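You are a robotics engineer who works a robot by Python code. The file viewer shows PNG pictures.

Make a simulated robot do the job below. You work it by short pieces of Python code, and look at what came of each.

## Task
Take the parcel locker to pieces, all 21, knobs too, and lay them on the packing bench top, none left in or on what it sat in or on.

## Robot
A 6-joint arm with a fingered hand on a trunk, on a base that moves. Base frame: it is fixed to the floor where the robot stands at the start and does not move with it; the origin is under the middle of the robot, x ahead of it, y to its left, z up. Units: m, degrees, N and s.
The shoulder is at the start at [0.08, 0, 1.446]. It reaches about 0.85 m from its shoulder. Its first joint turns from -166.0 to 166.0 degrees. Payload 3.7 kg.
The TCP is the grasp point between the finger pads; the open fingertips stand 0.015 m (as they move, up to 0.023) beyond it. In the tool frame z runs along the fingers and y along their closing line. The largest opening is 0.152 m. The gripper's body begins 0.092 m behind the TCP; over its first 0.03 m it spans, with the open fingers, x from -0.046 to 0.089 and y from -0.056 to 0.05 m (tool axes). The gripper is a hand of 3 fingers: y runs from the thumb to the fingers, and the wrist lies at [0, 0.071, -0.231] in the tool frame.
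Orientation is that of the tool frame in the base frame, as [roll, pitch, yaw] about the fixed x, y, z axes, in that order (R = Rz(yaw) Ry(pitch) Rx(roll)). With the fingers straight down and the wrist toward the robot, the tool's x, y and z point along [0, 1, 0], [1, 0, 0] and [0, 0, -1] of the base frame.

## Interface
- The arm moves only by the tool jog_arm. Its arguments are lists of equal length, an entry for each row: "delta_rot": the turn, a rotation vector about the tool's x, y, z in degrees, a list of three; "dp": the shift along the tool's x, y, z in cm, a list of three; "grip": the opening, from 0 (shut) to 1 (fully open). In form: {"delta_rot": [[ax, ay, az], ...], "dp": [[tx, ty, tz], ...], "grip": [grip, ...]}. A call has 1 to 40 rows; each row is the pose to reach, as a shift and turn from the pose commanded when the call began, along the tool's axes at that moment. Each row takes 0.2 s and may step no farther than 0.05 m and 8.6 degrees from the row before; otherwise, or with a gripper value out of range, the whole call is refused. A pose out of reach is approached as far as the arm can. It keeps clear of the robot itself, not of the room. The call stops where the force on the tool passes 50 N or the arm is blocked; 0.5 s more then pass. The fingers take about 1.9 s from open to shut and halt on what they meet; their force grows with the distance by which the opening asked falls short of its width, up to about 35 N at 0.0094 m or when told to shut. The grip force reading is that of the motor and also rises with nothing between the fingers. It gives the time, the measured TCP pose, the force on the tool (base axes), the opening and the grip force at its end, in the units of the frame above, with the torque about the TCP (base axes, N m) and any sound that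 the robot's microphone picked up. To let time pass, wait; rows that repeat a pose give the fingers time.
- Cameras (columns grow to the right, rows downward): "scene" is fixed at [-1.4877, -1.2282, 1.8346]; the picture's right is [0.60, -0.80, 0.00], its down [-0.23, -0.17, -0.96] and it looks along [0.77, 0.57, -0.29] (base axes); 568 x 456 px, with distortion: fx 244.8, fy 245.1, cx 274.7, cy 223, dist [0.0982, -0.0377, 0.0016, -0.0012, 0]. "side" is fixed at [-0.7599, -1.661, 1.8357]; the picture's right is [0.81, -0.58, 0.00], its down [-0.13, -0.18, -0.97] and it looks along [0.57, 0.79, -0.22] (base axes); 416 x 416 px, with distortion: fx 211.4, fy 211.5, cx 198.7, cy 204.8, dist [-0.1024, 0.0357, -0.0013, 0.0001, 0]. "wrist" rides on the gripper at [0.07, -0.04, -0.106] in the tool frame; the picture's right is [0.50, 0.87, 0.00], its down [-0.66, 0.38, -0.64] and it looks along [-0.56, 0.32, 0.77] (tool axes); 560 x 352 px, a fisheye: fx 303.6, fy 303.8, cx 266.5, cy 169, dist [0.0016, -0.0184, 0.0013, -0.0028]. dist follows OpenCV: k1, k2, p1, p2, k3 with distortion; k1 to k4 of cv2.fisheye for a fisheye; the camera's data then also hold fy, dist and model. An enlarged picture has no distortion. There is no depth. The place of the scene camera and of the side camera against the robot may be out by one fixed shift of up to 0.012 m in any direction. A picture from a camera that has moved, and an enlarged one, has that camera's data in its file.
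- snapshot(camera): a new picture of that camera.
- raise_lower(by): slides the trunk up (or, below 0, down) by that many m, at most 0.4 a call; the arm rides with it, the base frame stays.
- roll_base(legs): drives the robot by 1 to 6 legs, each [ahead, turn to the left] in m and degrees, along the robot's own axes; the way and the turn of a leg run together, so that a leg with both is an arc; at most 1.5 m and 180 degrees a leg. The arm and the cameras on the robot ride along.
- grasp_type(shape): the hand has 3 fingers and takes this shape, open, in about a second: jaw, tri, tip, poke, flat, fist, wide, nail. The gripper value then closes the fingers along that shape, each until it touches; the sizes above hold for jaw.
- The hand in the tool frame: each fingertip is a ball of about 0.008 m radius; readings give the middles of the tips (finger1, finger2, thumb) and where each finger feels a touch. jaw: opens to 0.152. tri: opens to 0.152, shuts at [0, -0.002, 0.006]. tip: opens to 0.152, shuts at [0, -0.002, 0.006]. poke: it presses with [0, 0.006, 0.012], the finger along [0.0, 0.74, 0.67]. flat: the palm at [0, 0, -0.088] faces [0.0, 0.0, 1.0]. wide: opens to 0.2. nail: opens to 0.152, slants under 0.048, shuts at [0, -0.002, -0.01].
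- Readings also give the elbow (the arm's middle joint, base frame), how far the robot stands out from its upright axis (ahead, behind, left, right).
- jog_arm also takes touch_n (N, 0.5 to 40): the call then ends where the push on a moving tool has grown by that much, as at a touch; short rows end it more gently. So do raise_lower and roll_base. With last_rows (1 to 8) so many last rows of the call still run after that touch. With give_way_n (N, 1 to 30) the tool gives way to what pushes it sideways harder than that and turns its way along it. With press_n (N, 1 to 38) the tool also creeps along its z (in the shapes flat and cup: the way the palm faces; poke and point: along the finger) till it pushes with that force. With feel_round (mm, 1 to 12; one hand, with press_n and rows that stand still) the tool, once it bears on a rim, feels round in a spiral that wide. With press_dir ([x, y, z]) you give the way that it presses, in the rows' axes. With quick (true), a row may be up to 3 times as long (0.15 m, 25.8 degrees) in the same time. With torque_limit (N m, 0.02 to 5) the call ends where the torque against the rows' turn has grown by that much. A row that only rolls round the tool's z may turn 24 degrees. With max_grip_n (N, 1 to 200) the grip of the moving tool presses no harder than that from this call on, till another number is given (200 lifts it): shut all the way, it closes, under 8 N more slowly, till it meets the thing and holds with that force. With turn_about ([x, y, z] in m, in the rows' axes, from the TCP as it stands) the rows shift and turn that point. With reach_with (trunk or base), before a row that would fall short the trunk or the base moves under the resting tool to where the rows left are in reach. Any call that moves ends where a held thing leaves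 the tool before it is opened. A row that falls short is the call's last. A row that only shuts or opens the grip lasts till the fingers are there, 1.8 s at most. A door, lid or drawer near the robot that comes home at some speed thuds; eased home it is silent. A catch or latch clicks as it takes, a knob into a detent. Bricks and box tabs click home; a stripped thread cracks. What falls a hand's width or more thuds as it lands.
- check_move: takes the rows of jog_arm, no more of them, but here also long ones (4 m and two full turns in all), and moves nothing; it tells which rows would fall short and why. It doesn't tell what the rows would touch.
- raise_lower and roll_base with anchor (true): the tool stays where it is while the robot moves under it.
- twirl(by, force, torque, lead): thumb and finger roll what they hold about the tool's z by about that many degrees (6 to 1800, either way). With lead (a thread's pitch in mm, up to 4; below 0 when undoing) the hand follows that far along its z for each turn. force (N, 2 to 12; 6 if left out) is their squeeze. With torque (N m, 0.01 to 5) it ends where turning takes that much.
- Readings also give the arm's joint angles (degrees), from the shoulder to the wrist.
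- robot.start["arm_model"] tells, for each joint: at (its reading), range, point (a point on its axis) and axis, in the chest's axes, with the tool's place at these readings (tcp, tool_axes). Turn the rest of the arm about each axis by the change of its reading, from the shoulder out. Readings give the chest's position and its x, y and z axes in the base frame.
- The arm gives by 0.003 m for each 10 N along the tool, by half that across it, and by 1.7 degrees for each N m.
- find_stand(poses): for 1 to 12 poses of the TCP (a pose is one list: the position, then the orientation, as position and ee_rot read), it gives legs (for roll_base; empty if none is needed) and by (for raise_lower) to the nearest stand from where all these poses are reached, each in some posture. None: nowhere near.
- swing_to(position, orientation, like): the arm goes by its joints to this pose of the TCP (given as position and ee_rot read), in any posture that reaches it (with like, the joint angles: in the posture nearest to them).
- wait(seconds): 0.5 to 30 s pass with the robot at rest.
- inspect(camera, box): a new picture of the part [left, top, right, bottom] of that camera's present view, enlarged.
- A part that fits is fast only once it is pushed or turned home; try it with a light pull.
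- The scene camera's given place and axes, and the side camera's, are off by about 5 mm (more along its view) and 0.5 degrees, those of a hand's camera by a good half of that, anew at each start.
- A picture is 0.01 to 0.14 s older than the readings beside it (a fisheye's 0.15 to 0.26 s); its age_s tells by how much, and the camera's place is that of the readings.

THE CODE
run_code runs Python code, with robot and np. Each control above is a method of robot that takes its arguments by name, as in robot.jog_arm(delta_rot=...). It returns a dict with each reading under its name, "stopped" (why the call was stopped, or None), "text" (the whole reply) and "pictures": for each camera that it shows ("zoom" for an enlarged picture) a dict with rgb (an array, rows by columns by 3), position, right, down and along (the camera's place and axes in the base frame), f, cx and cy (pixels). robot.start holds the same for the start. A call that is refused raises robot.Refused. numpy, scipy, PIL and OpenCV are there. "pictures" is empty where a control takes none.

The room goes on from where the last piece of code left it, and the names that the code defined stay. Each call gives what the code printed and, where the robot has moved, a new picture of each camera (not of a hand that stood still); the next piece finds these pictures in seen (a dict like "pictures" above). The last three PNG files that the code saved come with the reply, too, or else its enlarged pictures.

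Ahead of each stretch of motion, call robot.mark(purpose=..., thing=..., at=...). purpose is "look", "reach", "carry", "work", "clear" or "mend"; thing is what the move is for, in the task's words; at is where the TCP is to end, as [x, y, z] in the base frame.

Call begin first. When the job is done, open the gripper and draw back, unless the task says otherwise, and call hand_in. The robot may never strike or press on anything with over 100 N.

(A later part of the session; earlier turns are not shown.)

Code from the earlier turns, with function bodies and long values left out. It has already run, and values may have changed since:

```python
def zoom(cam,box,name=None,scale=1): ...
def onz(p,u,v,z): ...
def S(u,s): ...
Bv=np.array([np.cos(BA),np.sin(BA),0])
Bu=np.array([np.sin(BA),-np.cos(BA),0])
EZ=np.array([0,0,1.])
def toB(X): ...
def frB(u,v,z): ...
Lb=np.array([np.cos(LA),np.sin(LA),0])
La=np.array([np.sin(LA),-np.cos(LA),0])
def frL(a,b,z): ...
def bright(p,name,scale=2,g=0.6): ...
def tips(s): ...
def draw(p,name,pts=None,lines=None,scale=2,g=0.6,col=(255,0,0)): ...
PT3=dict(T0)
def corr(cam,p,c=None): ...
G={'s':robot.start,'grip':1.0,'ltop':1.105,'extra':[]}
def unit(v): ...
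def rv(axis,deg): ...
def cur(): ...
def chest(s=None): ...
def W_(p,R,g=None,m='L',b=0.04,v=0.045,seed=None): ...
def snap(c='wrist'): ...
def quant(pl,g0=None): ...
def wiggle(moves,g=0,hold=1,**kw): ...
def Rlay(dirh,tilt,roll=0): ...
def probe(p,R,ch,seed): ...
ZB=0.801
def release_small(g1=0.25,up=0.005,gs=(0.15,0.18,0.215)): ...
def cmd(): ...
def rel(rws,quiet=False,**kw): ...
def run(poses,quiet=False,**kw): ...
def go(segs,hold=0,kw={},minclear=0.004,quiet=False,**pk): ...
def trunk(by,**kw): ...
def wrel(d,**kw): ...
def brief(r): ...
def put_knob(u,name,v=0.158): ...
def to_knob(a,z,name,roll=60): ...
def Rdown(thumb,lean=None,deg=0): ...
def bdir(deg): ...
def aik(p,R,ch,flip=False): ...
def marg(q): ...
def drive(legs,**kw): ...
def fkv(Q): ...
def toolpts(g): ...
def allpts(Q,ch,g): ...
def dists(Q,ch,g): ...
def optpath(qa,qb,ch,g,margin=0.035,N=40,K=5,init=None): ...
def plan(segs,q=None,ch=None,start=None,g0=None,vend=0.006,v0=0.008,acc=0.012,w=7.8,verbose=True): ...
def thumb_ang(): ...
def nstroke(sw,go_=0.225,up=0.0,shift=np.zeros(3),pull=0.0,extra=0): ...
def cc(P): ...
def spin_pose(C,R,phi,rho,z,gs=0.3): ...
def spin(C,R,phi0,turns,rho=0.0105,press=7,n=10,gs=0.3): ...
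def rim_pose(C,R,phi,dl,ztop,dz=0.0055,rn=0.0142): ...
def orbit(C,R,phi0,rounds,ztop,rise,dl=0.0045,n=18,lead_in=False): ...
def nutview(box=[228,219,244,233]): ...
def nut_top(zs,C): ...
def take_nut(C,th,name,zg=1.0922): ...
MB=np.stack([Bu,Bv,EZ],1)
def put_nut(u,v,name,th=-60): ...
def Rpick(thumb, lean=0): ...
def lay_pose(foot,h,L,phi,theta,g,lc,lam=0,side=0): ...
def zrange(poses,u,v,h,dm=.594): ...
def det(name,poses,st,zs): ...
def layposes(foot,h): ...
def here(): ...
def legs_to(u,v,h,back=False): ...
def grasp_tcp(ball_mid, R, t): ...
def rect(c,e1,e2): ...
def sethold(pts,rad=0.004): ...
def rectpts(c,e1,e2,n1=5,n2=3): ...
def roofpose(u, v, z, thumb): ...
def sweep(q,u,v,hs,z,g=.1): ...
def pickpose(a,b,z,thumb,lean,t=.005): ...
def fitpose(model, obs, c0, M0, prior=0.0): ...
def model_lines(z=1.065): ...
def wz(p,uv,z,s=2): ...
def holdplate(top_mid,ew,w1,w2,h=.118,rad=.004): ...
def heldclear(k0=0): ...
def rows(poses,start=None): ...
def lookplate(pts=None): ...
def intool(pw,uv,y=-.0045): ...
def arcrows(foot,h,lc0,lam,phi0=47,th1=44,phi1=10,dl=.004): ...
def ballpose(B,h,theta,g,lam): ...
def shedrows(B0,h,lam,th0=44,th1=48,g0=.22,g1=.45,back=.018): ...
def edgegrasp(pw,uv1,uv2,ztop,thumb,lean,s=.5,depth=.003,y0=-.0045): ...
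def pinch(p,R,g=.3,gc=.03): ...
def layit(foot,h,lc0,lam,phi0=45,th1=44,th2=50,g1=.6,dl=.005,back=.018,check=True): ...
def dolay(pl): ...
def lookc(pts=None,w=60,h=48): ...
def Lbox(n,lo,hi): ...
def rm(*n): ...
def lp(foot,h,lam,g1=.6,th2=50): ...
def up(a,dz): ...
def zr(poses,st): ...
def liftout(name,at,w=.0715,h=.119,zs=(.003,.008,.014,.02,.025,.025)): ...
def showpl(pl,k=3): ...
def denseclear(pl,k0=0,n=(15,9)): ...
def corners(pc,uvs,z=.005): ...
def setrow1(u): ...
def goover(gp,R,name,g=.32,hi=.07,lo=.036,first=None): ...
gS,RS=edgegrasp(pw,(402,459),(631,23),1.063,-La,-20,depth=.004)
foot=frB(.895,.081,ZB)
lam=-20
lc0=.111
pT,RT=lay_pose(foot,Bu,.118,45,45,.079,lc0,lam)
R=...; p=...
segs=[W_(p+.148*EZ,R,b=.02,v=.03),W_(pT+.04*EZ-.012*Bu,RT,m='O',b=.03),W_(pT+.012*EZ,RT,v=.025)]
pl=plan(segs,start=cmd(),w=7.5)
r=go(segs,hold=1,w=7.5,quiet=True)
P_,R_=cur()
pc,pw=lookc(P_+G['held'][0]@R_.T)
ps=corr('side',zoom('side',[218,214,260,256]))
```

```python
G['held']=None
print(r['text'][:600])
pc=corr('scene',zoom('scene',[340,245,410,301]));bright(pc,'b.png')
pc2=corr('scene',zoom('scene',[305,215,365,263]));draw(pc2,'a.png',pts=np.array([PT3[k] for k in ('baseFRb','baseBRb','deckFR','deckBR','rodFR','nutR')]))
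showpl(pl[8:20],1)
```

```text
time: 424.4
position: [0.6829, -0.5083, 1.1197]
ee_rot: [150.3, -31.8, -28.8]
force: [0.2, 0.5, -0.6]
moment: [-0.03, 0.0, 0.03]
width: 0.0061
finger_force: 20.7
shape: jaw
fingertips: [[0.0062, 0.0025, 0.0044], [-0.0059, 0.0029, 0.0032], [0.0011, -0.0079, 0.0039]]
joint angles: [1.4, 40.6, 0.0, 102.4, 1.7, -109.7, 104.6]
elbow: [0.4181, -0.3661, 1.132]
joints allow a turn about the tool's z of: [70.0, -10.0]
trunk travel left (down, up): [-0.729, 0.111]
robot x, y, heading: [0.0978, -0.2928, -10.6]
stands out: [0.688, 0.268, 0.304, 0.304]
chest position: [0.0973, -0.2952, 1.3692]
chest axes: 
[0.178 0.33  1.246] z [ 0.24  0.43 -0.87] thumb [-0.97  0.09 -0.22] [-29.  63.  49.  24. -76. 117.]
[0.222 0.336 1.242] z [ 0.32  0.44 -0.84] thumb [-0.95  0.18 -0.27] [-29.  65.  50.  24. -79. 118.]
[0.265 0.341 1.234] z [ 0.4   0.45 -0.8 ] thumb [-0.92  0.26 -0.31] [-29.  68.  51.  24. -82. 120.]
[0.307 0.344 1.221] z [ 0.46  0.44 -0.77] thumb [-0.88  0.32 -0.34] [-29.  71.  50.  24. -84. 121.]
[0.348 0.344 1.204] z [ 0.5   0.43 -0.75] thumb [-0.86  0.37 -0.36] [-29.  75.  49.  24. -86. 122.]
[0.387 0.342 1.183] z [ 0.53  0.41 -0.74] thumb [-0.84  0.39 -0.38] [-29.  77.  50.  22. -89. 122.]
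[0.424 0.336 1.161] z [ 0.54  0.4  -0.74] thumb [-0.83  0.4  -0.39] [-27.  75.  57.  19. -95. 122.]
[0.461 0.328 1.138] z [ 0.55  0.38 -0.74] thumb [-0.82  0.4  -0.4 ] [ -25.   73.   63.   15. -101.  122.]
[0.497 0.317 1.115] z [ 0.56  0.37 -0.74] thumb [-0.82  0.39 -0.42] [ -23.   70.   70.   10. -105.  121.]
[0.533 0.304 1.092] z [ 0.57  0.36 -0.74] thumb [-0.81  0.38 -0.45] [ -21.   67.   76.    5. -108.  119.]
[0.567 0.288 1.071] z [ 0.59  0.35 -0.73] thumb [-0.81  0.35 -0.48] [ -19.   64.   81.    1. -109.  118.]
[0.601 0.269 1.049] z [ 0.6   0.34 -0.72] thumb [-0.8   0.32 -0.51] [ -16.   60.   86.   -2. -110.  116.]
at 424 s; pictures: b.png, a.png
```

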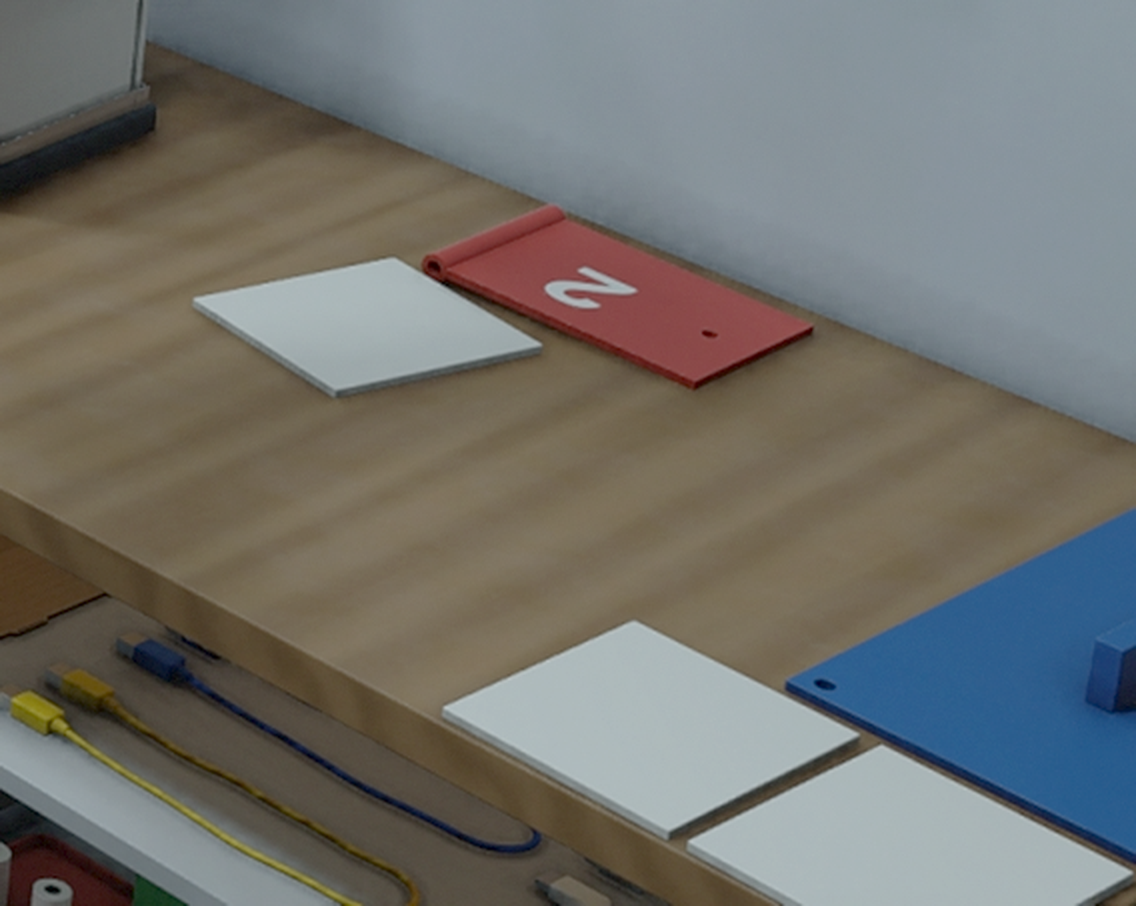

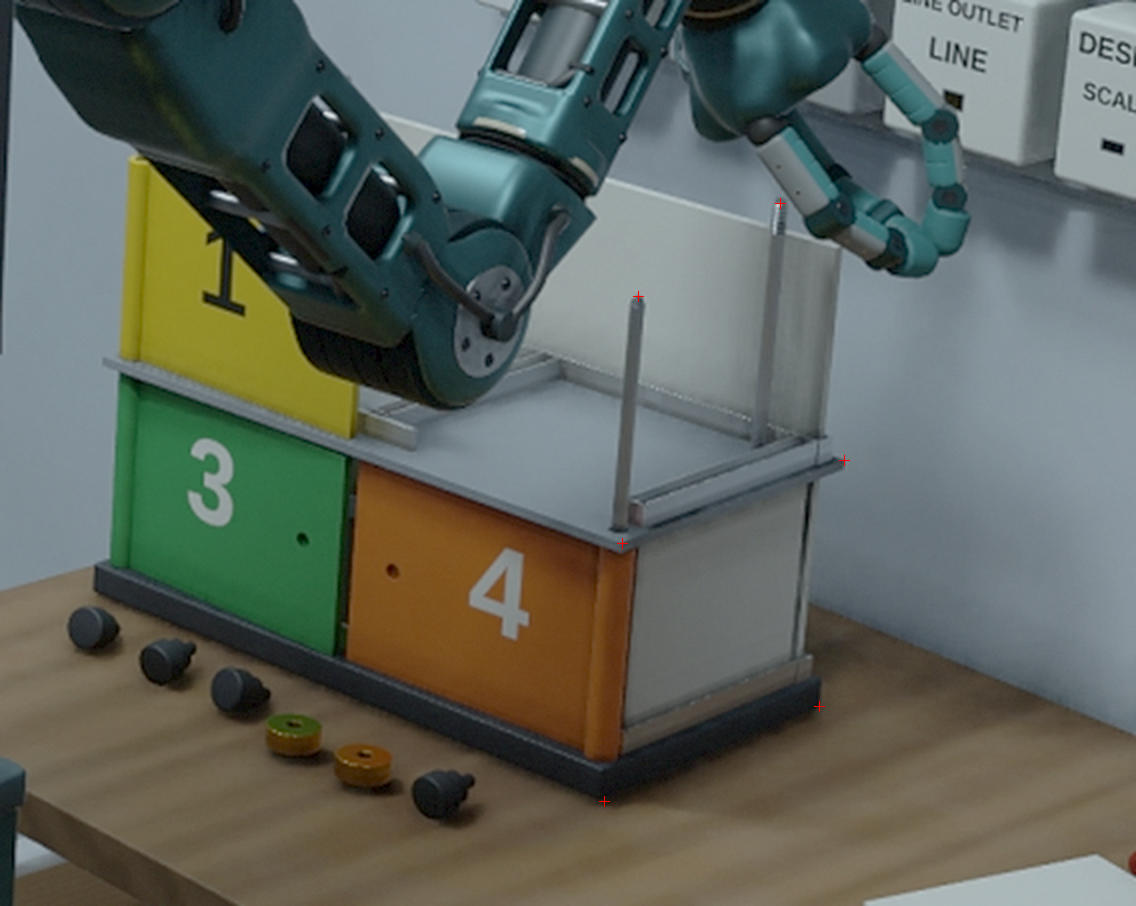

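```python
C=np.array([onz(pc,S(u,2),S(v,2),ZB+.005) for u,v in [(193,298),(394,257),(541,346),(335,391)]])
print([toB(c)[:2] for c in C],np.linalg.norm(C-np.roll(C,1,0),axis=1))
corners(pc,[(694,382),(812,326)],.006);corners(pc,[(432,265)],.008)
cP=C.mean(0);eL=unit(C[1]-C[0]+C[2]-C[3]);yawP=np.degrees(np.arctan2(-eL@Bu,eL@Bv));print(toB(cP),yawP)
cQ=frB(.8355,.0785,ZB+.005)
def presspose(c,th): return c+.0145*EZ,Rdown(bdir(th))
for th in (15,25,35):
    a=presspose(cP,th);b=presspose(cQ,th-yawP);det('th%d'%th,[(a[0]+.03*EZ,a[1]),a,b],here(),[chest()[0][2]])
```

```text
[array([0.5489, 0.2503]), array([0.578 , 0.3893]), array([0.6955, 0.3631]), array([0.6668, 0.2249])] [0.1206 0.142  0.1204 0.1412]
[0.7693 0.3936] [0.7654 0.5079] 
[0.6008 0.3932] 
[0.6223 0.3069 0.806 ] -11.788629475157258
th15 1.3692 d0.570 [ 54.  26. -59. 137.] c0.150 | d0.586 [ 44.  28. -51. 133.] c0.140 | d0.562 [ 58.  40. -86.  92.] c0.100
th25 1.3692 d0.577 [ 50.  32. -62. 125.] c0.153 | d0.593 [ 39.  35. -55. 120.] c0.140 | d0.572 [ 53.  40. -91.  83.] c0.103
th35 1.3692 d0.585 [ 44.  36. -66. 114.] c0.156 | d0.601 [ 30.  40. -58. 106.] c0.140 | d0.582 [ 47.  38. -95.  74.] c0.105
at 424 s; pictures: none, as the robot has not moved
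```

```python
a=presspose(cP,15)
robot.mark(purpose='mend',thing='upper left side panel of the parcel locker',at=[float(x) for x in a[0]])
r=go([W_(a[0]+.04*EZ,a[1],g=.45,m='O',b=.025),W_(a[0]+.008*EZ,a[1],v=.025)],w=7.5);brief(r)
r=wrel([-z*EZ for z in (.003,.006,.009,.012,.015)],quiet=True,touch_n=3);brief(r);print(r.get('touch'),tips(r)[:,2])
pc,pw=lookc(C)
```

```text
{'n': 13, 'err': 0.0, 'margin': array([135.,  84.,  45., 136.,   7.,  34.]), 'clear': (0.064, 'cam/wallbox', 5), 'free': (0.062, 'tip/doorB_R', 9), 'minq5': 53, 'qend': array([ 29.,  37.,  47.,  28., -53., 134.])}
{'stopped': None, 'time': 427.5, 'position': [0.6239, -0.6345, 0.8286], 'force': [0.7, 0.2, 0.0], 'moment': [0.04, -0.01, 0.0], 'width': 0.0683, 'finger_force': 0.1, 'joint angles': [29.0, 37.7, 0.0, 46.5, 27.8, -53.1, 134.5]} L [0.4177 0.038  0.8286] B [0.6243 0.3082 0.8286] chest z 1.3689
   joints allow a turn about the tool's z of : [20.0, -30.0]
   stops so far : 1
None 427.5 L [0.4177 0.038  0.8286] F [-0.3708  0.6265  0.    ] M [-0.0005  0.0412  0.    ] w 0.0683 0.1 []
stopped in row 4: the force on the tool changed by as much as was asked; the commanded pose now lies on the row's line, as far along as the tool got 428.9 L [0.4181 0.038  0.8215] F [0.8453 0.3247 1.9   ] M [-0.0067 -0.0534  0.02  ] w 0.0685 0.0 []
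[[0.037, 0.0214, 0.0161], None, None] [0.8156 0.8145 0.8152]
at 429 s; pictures: scene, wrist, side, b.png, w.png
```

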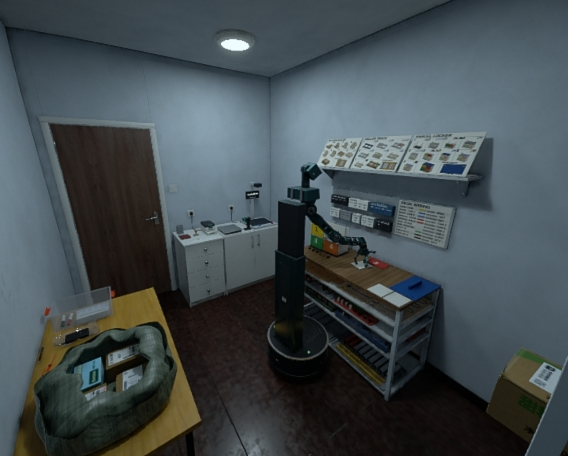

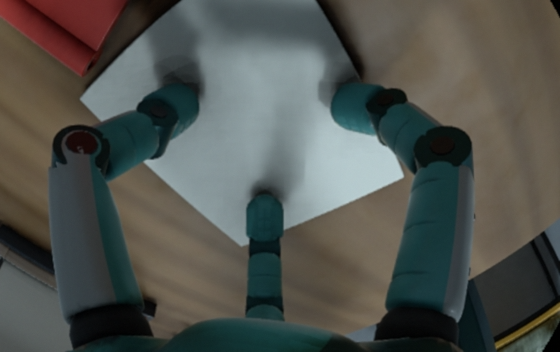

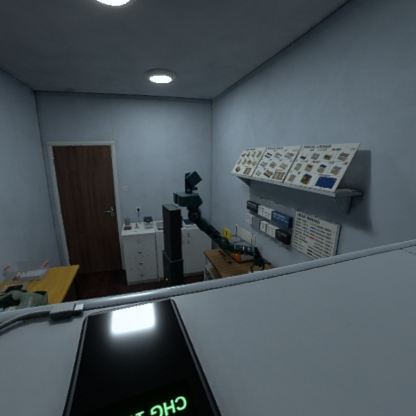

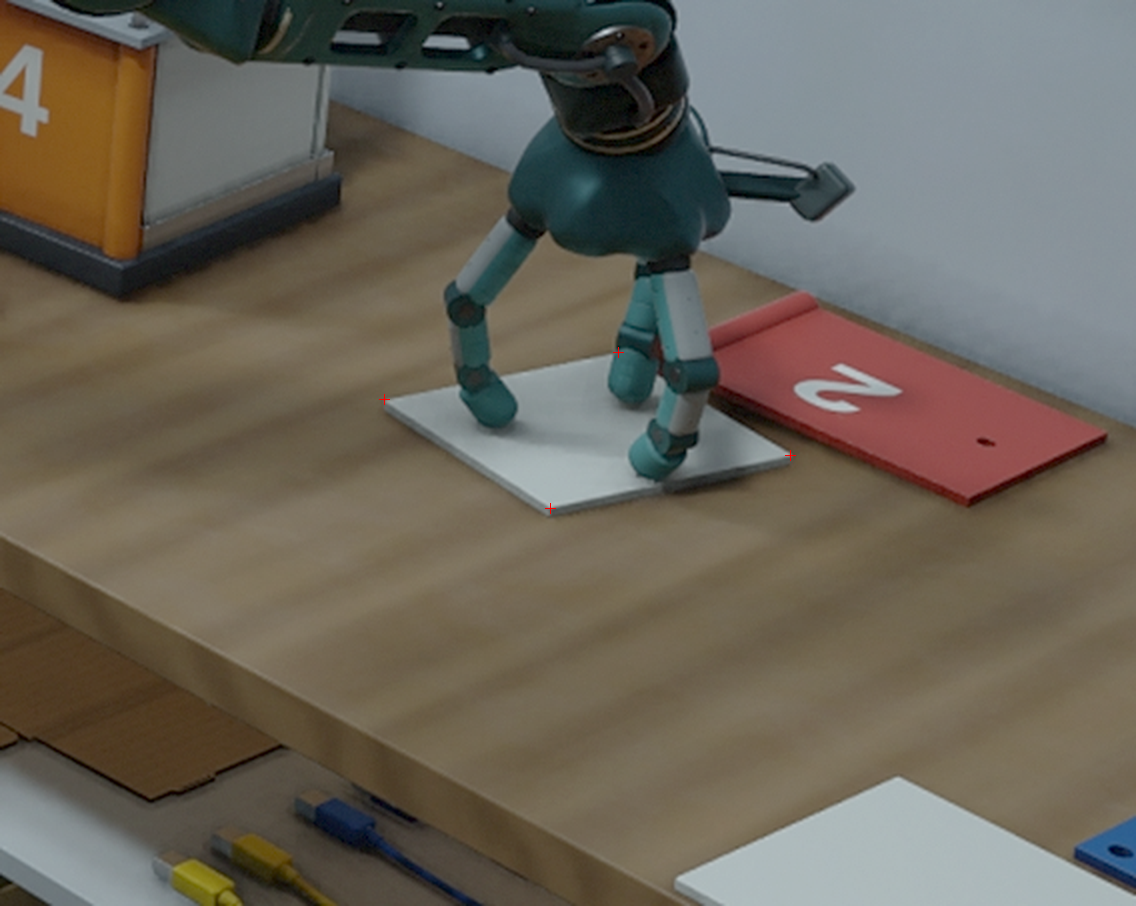

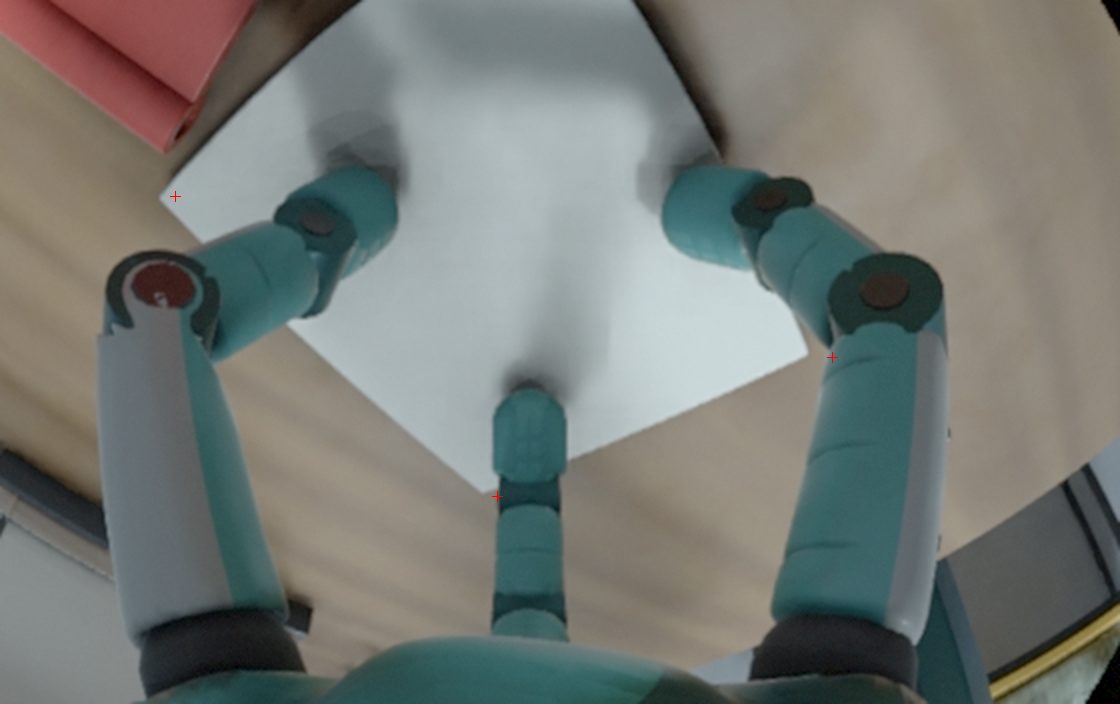

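```python
p,R=cmd();Ct=(C-cur()[0])@cur()[1]
dP=cQ-cP
ts=[0,0,.01,.035,.08,.14,.21,.28,.35,.42,.49,.56,.63,.69,.73,.75,.75]
pl=[(p+t*dP,rv(EZ,-yawP*min(1,t/.7))@R,G['grip']) for t in ts]
robot.mark(purpose='mend',thing='upper left side panel of the parcel locker',at=[float(x) for x in p+dP])
r=run(pl,quiet=True,press_n=6);G['cmd']=None;brief(r);print(r.get('touch'),tips(r)[:,2])
P_,R_=cur();pc,pw=lookc(P_+Ct@R_.T)
```

```text
None 432.7 L [ 0.562  -0.146   0.8209] F [0.1129 0.7532 4.3   ] M [-0.1764  0.1606 -0.04  ] w 0.0692 0.1 []
[None, [-0.0357, 0.0226, 0.0152], None] [0.8155 0.8138 0.8147]
at 433 s; pictures: scene, wrist, side, b.png, w.png
```

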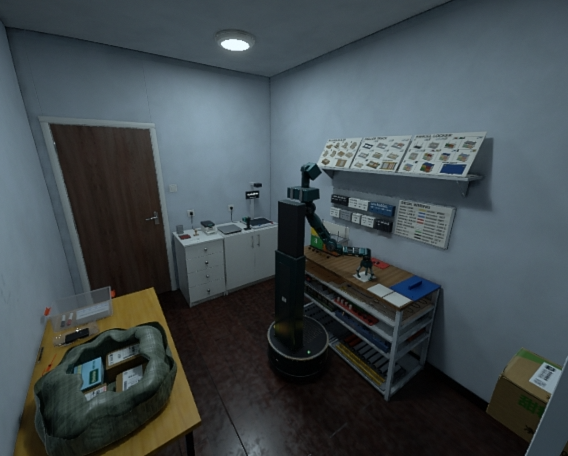

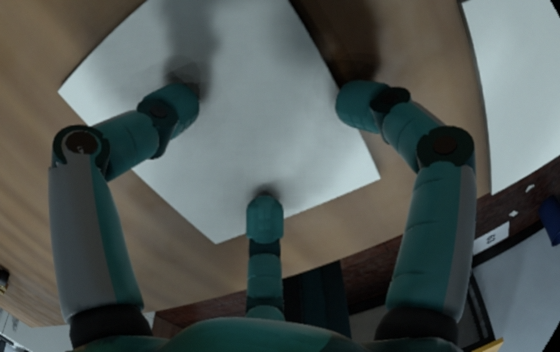

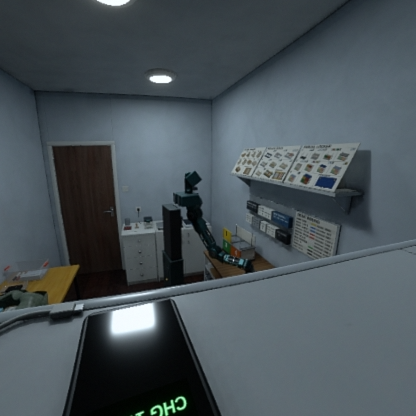

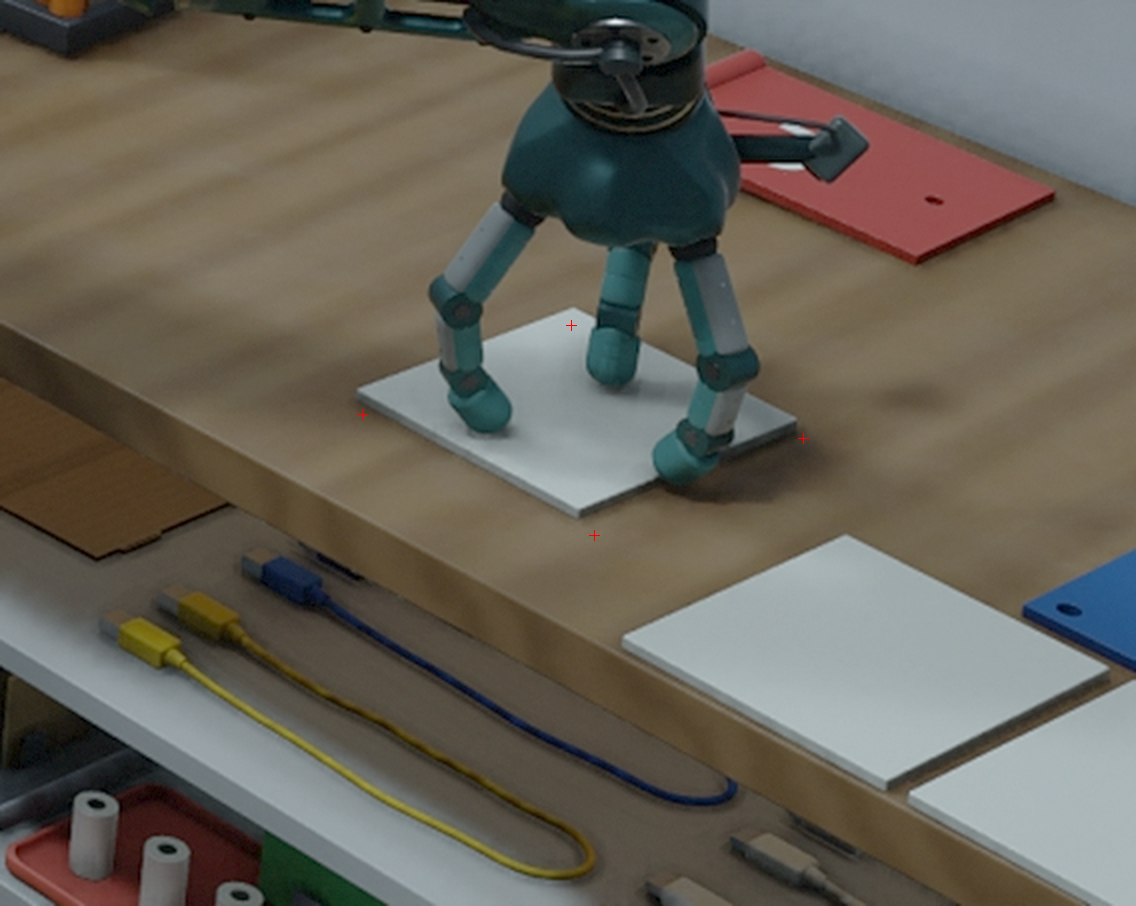

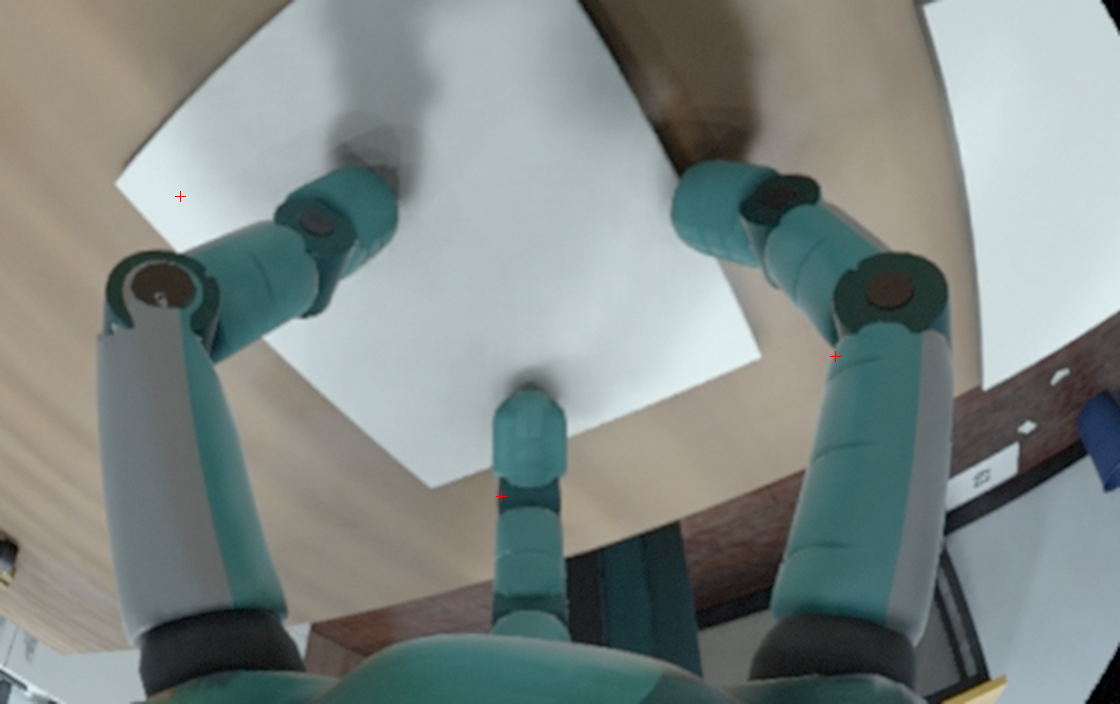

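```python
C=np.array([onz(pc,S(u,2),S(v,2),ZB+.005) for u,v in [(358,391),(573,308),(797,420),(579,511)]])
cP=C.mean(0);eL=unit(C[1]-C[0]+C[2]-C[3]);yawP=np.degrees(np.arctan2(-eL@Bu,eL@Bv));print(toB(cP),yawP)
p,R=cur();dP=(frB(.8345,.0795,ZB+.005)-cP)*1.03;print(dP@MB)
pl=[(p+t*dP,rv(EZ,-yawP*t)@R,G['grip']) for t in (0,.04,.14,.3,.48,.66,.82,.93,1,1,1)]
r=run(pl,quiet=True,press_n=6);G['cmd']=None;brief(r);print(r.get('touch'),tips(r)[:,2])
pc,pw=lookc()
```

```text
[0.7701 0.1476 0.806 ] -1.4186821842230415
[ 0.0663 -0.0701  0.    ]
None 435.1 L [ 0.6235 -0.2203  0.8202] F [-0.1565  0.9927  6.4   ] M [-0.152   0.1463 -0.04  ] w 0.0692 0.0 []
[None, [-0.0376, 0.0225, 0.0153], [0.0046, -0.0467, 0.016]] [0.8136 0.8133 0.8139]
at 435 s; pictures: scene, wrist, side, b.png, w.png
```

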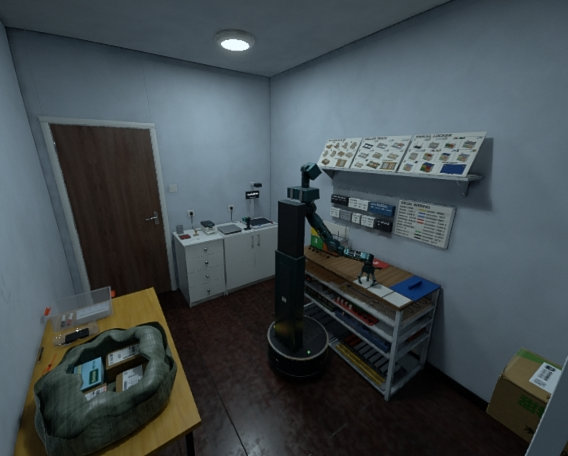

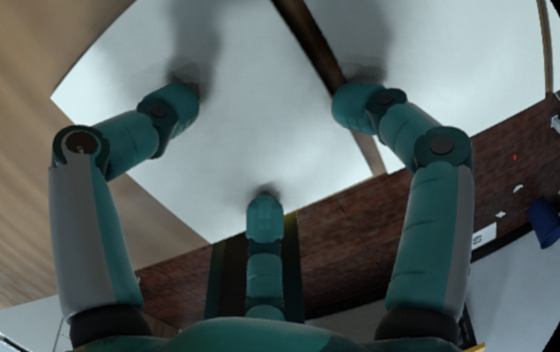

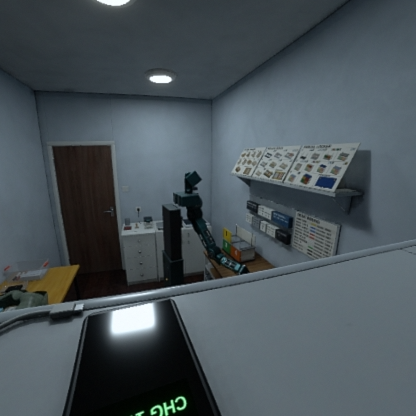

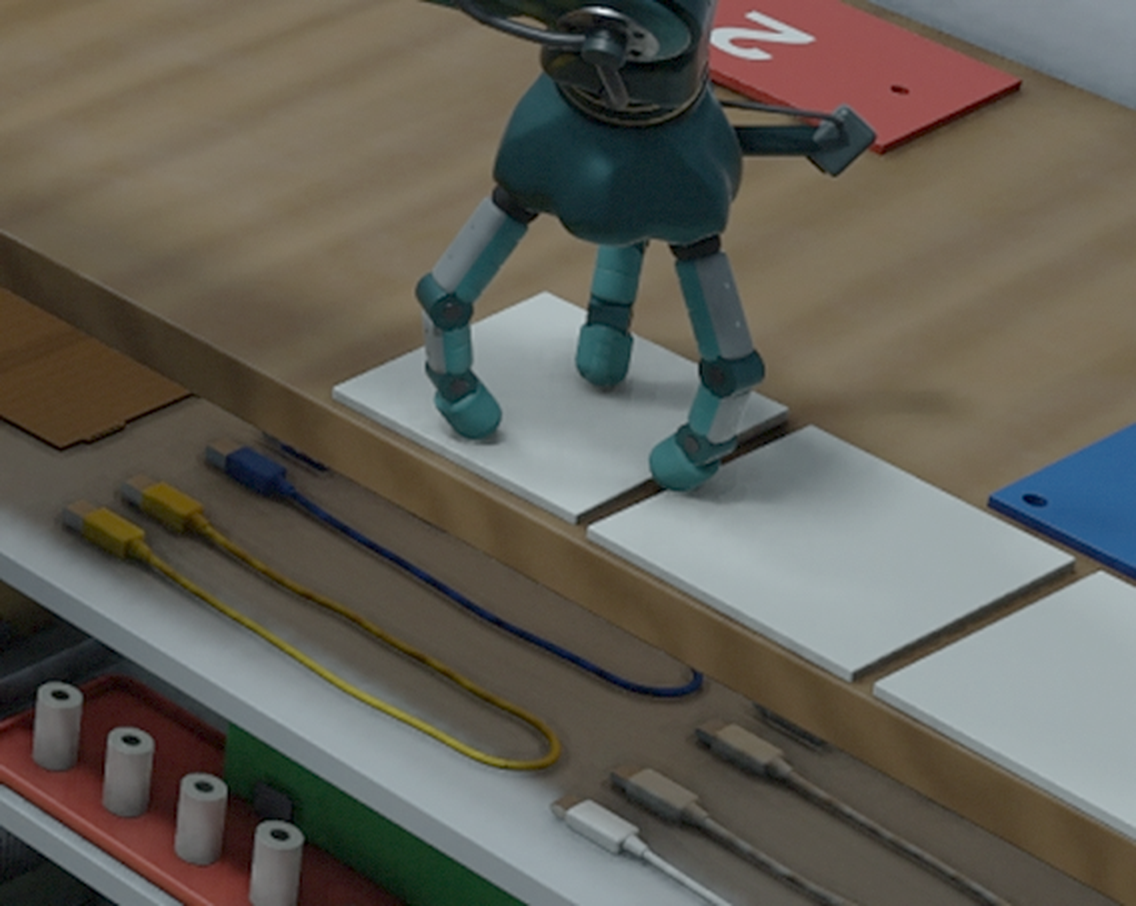

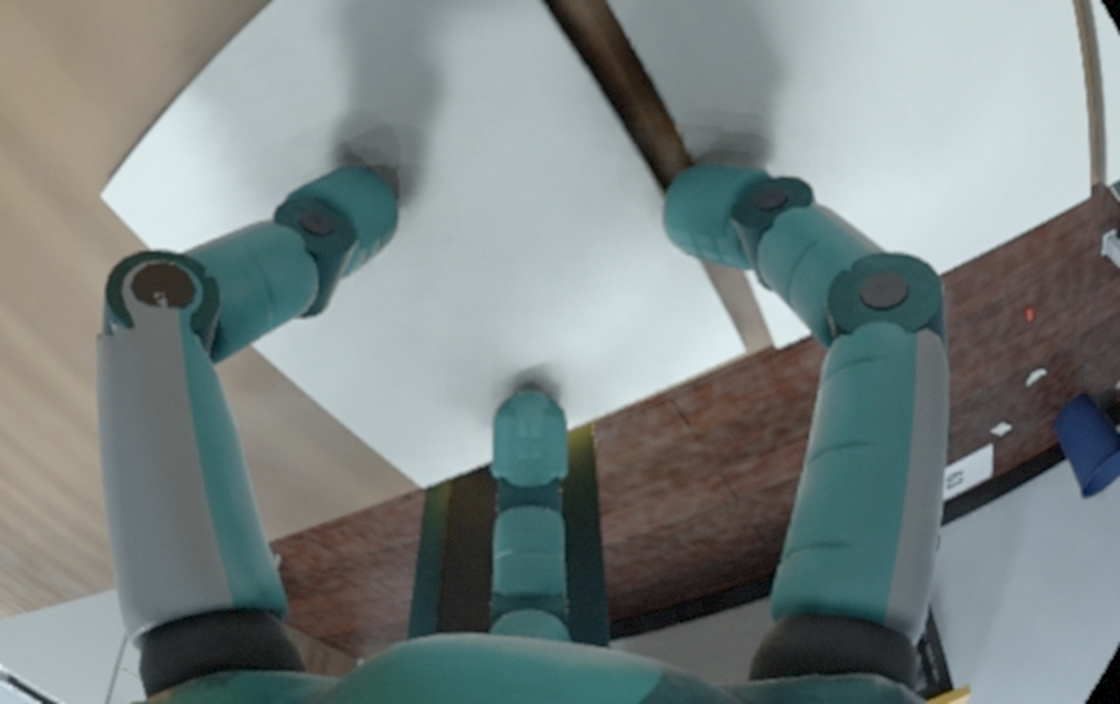

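```python
corners(pc,[(332,389),(547,292),(788,410),(577,517)]);setrow1(.77)
def arcrows(foot,h,lc0,lam,phi0=47,th1=44,phi1=10,dl=.004,ds=.003):
    out=[]
    for t,g,gc in ((0,.079,None),(.05,.079,None),(.12,.13,.22),(.22,.2,.22),(.36,.22,.22),(.52,.22,.22),(.68,.22,.22),(.82,.22,.22),(.93,.22,.22),(1,.22,.22)):
        p,R=lay_pose(foot,h,0,phi0+t*(phi1-phi0),phi0+t*(th1-phi0),g,lc0+dl*t+ds*np.clip((t-.12)/.3,0,1),lam);out.append((p,R,G['grip'] if gc is None else gc))
    return out
st=here();print(st)
Gs=G['extra'];G['extra']=[];lt=G['ltop'];G['ltop']=.83
for lean in (0,5,10,15):
    print(lean,zr(up(pickpose(-.097,-.002,1.053,Lb,lean),.133),st),zr(lp(frB(.497,.512,ZB),Bv,lean,.55,48),st),zr(lp(frB(.497,.502,ZB),Bv,lean,.55,48),st))
for lean in (15,20,25,30):
    print('back',lean,zr(up(pickpose(0,.164,1.053,Lb,lean),.145),st),zr(up(pickpose(0,.164,1.053,Lb,lean),.03),st),zr(lp(frB(.59,.39,ZB),Bv,lean),st))
G['extra']=Gs;G['ltop']=lt
```

```text
[0.7726 0.0085] [0.7701 0.1521] [0.8893 0.1529] [0.8929 0.0107] 
(np.float64(0.4861588637256641), np.float64(-0.30348272227673806), np.float64(8.8542689756288))
0 1.14-1.48 1.22-1.32 1.24-1.34
5 1.14-1.48 1.22-1.32 1.24-1.34
10 1.28-1.48 1.22-1.30 1.24-1.32
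15 1.30-1.48 1.20-1.30 1.22-1.32
back 15    none   1.26-1.34 1.32-1.46
back 20 1.34-1.36 1.22-1.36 1.32-1.46
back 25 1.30-1.38 1.18-1.38 1.32-1.44
back 30 1.28-1.38 1.16-1.38 1.32-1.44
at 435 s; pictures: none, as the robot has not moved
```

```python
gD,RD=pickpose(-.097,-.002,1.052,Lb,3,.006)
segs,pl=goover(gD,RD,'',first=.03*EZ);showpl(pl)
robot.mark(purpose='reach',thing='door 1 (yellow) of the parcel locker',at=[float(x) for x in gD])
if G['info']['err']<.002 and G['info']['free'][0]>.012:
    r=go(segs,hold=2,w=7.5,quiet=True);brief(r)
    pw=corr('wrist',snap('wrist'));draw(pw,'w.png',lines=[[frL(-.17,0,1.062),frL(-.003,-.004,1.062)]])
```

```text
{'n': 50, 'err': 0.0, 'margin': array([ 94.,  70.,  55., 111.,   5.,  21.]), 'clear': (0.047, 'cam/rodFR', 37), 'free': (0.032, 'tip/rodR', 32), 'minq5': 89, 'qend': array([ -33.,   50.,   81.,  -21.,  -96., -151.])}
[0.852 0.069 0.832] z [-0.01 -0.   -1.  ] thumb [-0.47  0.88  0.  ] [ 70.  32.  57.  40. -89.  91.]
[0.825 0.104 0.862] z [ 0.02  0.1  -1.  ] thumb [-0.68  0.73  0.06] [ 66.  31.  65.  44. -98.  84.]
[0.785 0.15  0.879] z [ 0.02  0.27 -0.96] thumb [-0.89  0.44  0.11] [  62.   30.   68.   49. -104.   69.]
[0.743 0.192 0.896] z [-0.01  0.45 -0.89] thumb [-0.99  0.12  0.08] [  57.   29.   71.   52. -108.   53.]
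[0.701 0.231 0.915] z [-0.08  0.62 -0.78] thumb [-0.98 -0.18 -0.05] [  53.   27.   73.   53. -110.   35.]
[0.656 0.264 0.936] z [-0.18  0.75 -0.64] thumb [-0.88 -0.42 -0.24] [  49.   27.   75.   52. -110.   16.]
[0.609 0.289 0.961] z [-0.32  0.8  -0.5 ] thumb [-0.68 -0.56 -0.47] [  44.   27.   77.   49. -110.   -2.]
[0.558 0.308 0.988] z [-0.48  0.78 -0.4 ] thumb [-0.42 -0.61 -0.68] [  39.   29.   78.   45. -110.  -20.]
[0.505 0.32  1.018] z [-0.64  0.69 -0.34] thumb [-0.13 -0.53 -0.84] [  33.   31.   79.   40. -110.  -36.]
[0.452 0.324 1.047] z [-0.78  0.54 -0.32] thumb [ 0.14 -0.35 -0.92] [  27.   34.   81.   35. -110.  -52.]
[0.4   0.322 1.072] z [-0.86  0.36 -0.37] thumb [ 0.36 -0.1  -0.93] [  21.   38.   82.   29. -110.  -68.]
[0.35  0.313 1.09 ] z [-0.86  0.17 -0.48] thumb [ 0.5   0.18 -0.84] [  13.   41.   84.   22. -110.  -83.]
[0.301 0.3   1.102] z [-0.78  0.01 -0.62] thumb [ 0.56  0.47 -0.69] [   5.   45.   85.   14. -110.  -99.]
[0.251 0.283 1.111] z [-0.62 -0.1  -0.78] thumb [ 0.5   0.71 -0.49] [  -5.   49.   85.    4. -109. -114.]
[0.2   0.261 1.118] z [-0.41 -0.13 -0.9 ] thumb [ 0.34  0.89 -0.29] [ -15.   51.   84.   -6. -107. -129.]
[0.149 0.237 1.123] z [-0.19 -0.08 -0.98] thumb [ 0.1   0.99 -0.1 ] [ -26.   53.   83.  -16. -103. -143.]
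[0.116 0.219 1.106] z [-0.05 -0.   -1.  ] thumb [-0.09  1.   -0.  ] [ -33.   52.   81.  -21.  -97. -151.]
Traceback (most recent call last):
  File "code141", line 6, in <module>
    r=go(segs,hold=2,w=7.5,quiet=True);brief(r)
  File "code41", line 20, in go
    if not t.startswith('every'): raise Exception(t)
                                  ^^^^^^^^^^^^^^^^^^
Exception: would fall short: row 39, 40 (row 39: joint 5 at its end (1 is at the shoulder); short by 0.017 m and 325.0 degrees; another posture of the arm reaches the last pose; with reach_with the robot looks for a place from which the rows are in reach)
fingertips at the last pose, as now bent (base frame): [[0.68, -0.265, 1.1], [0.743, -0.24, 1.13], [0.744, -0.298, 1.084]]
at 435 s; pictures: scene, wrist, side
```

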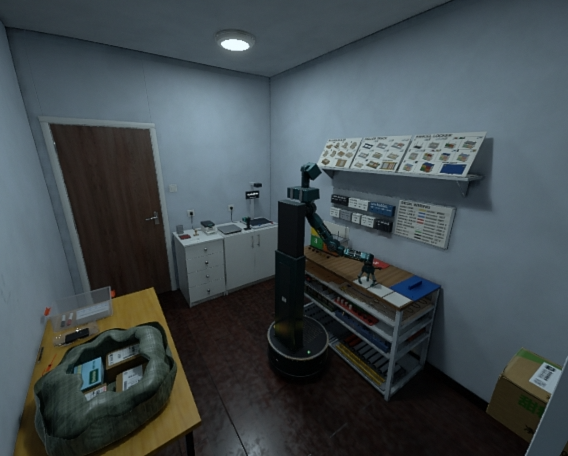

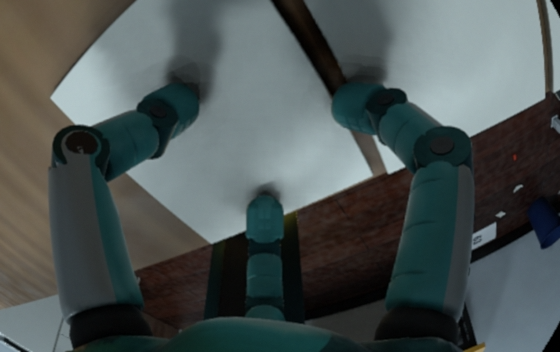

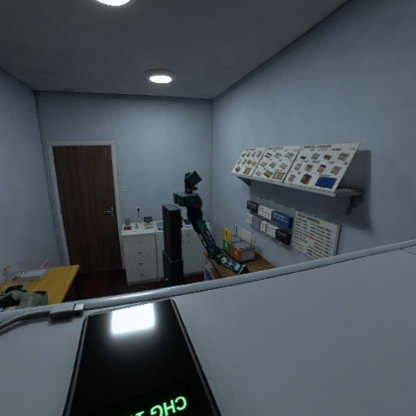

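```python
def chunks(pl,R0):
    out=[];i=0
    while i<len(pl):
        d=np.linalg.norm(rows(pl[i:i+40],(np.zeros(3),R0))['delta_rot'],axis=1)
        n=len(d) if d.max()<215 else int(np.argmax(d>175))
        if n<len(pl)-i and len(pl)-i-n<8: n=max(1,(len(pl)-i)*2//3)
        out.append(pl[i:i+n]);i+=n;R0=pl[i-1][1]
    return out
def go(segs,hold=0,kw={},minclear=0.004,quiet=False,**pk):
    if np.linalg.norm(G['s']['force'])<1.2 and np.linalg.norm(cmd()[0]-cur()[0])>0.003: G['cmd']=None
    pl=quant(plan(segs,verbose=not quiet,start=cmd(),**pk));pl+=[pl[-1]]*hold
    if G['info']['err']>0.002 or G['info']['clear'][0]<minclear: raise Exception('plan bad %s'%G['info'])
    cs=chunks(pl,cmd()[1])
    t=robot.check_move(**rows(cs[0],cmd()))['text']
    if not t.startswith('every'): raise Exception(t)
    for c in cs:
        r=run(c,quiet=quiet,**kw)
        if r['stopped']: break
    return r
print([len(c) for c in chunks(pl,cmd()[1])])
r=go(segs,hold=2,w=7.5,quiet=True);brief(r)
pw=corr('wrist',snap('wrist'));draw(pw,'w.png',lines=[[frL(-.17,0,1.062),frL(-.003,-.004,1.062)]])
ps=corr('side',zoom('side',[216,212,256,252]));draw(ps,'a.png',pts=tips(r))
```

```text
[25, 25]
None 446.1 L [-0.0979 -0.0113  1.0896] F [-0.387  -0.1013 -0.4   ] M [-0.0168 -0.0147  0.    ] w 0.0483 0.0 []
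at 446 s; pictures: scene, wrist, side, w.png, a.png
```

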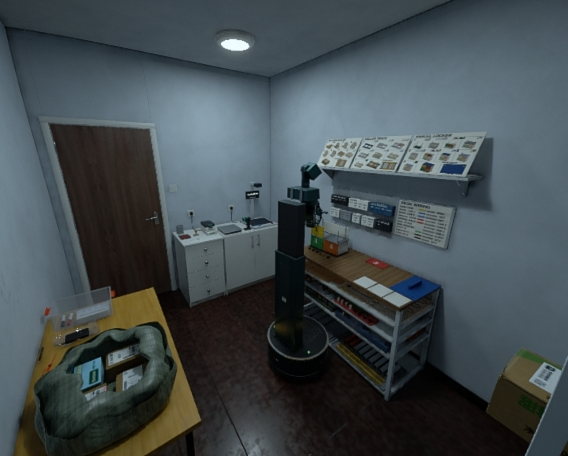

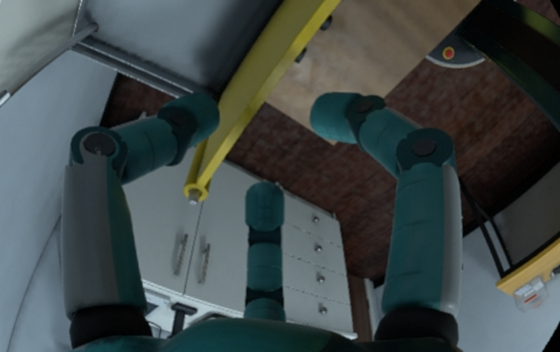

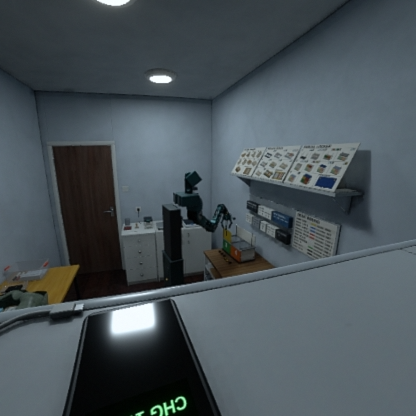

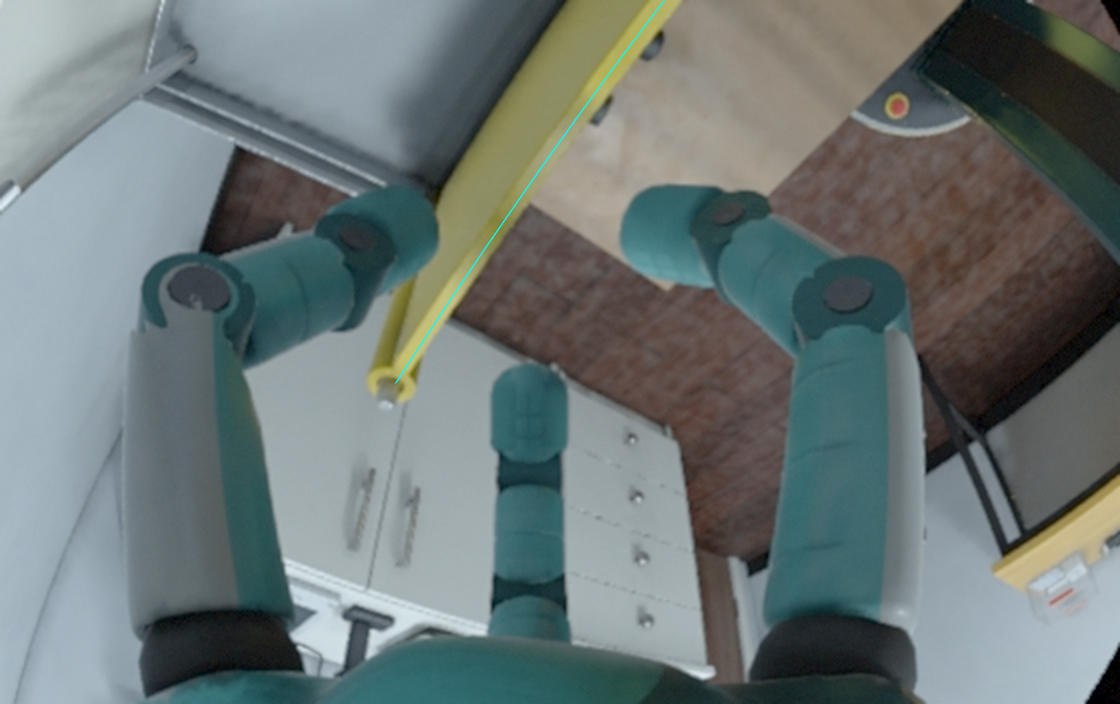

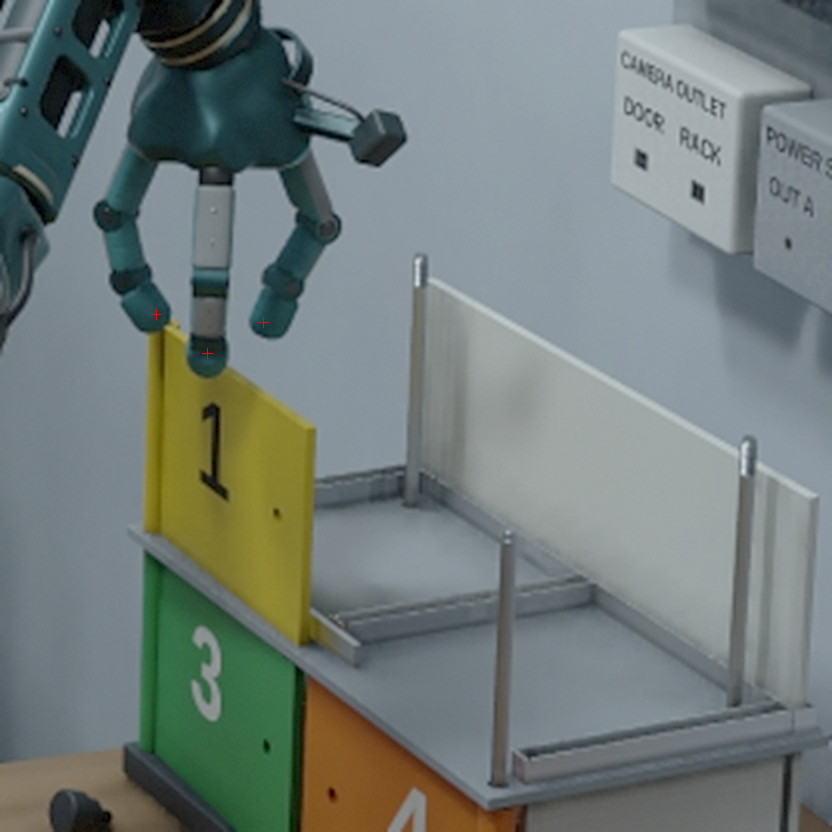

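```python
A=onz(pw,S(393,2),S(386,2),1.0615);B=onz(pw,S(664,2),S(3,2),1.0615)
gD,RD=edgegrasp(pw,(393,386),(664,3),1.0615,Lb,3,s=.075/np.linalg.norm(B-A),depth=.005)
r=pinch(gD,RD,gc=0.0)
pw=corr('wrist',snap('wrist'));bright(pw,'w.png')
```

```text
ends [-0.1725 -0.      1.0615] [-0.0312 -0.0039  1.0615] len 0.1413800097813797 yaw off -1.558862171188709
None 447.8 L [-0.0969 -0.0068  1.0577] F [-0.4629  0.1889 -0.3   ] M [ 0.0122 -0.0071  0.    ] w 0.0463 0.1 []
None 450.1 L [-0.0969 -0.007   1.058 ] F [ 0.2487 -0.5551  0.3   ] M [-0.032   0.0433 -0.02  ] w 0.009 31.0 []
[[0.0085, 0.0053, 0.0062], [-0.0121, 0.0072, 0.0042], [-0.0003, -0.0139, 0.0066]] [[0.008, -0.0016, 0.0065], None, [0.0002, -0.0079, 0.007]]
at 450 s; pictures: scene, wrist, side, w.png
```

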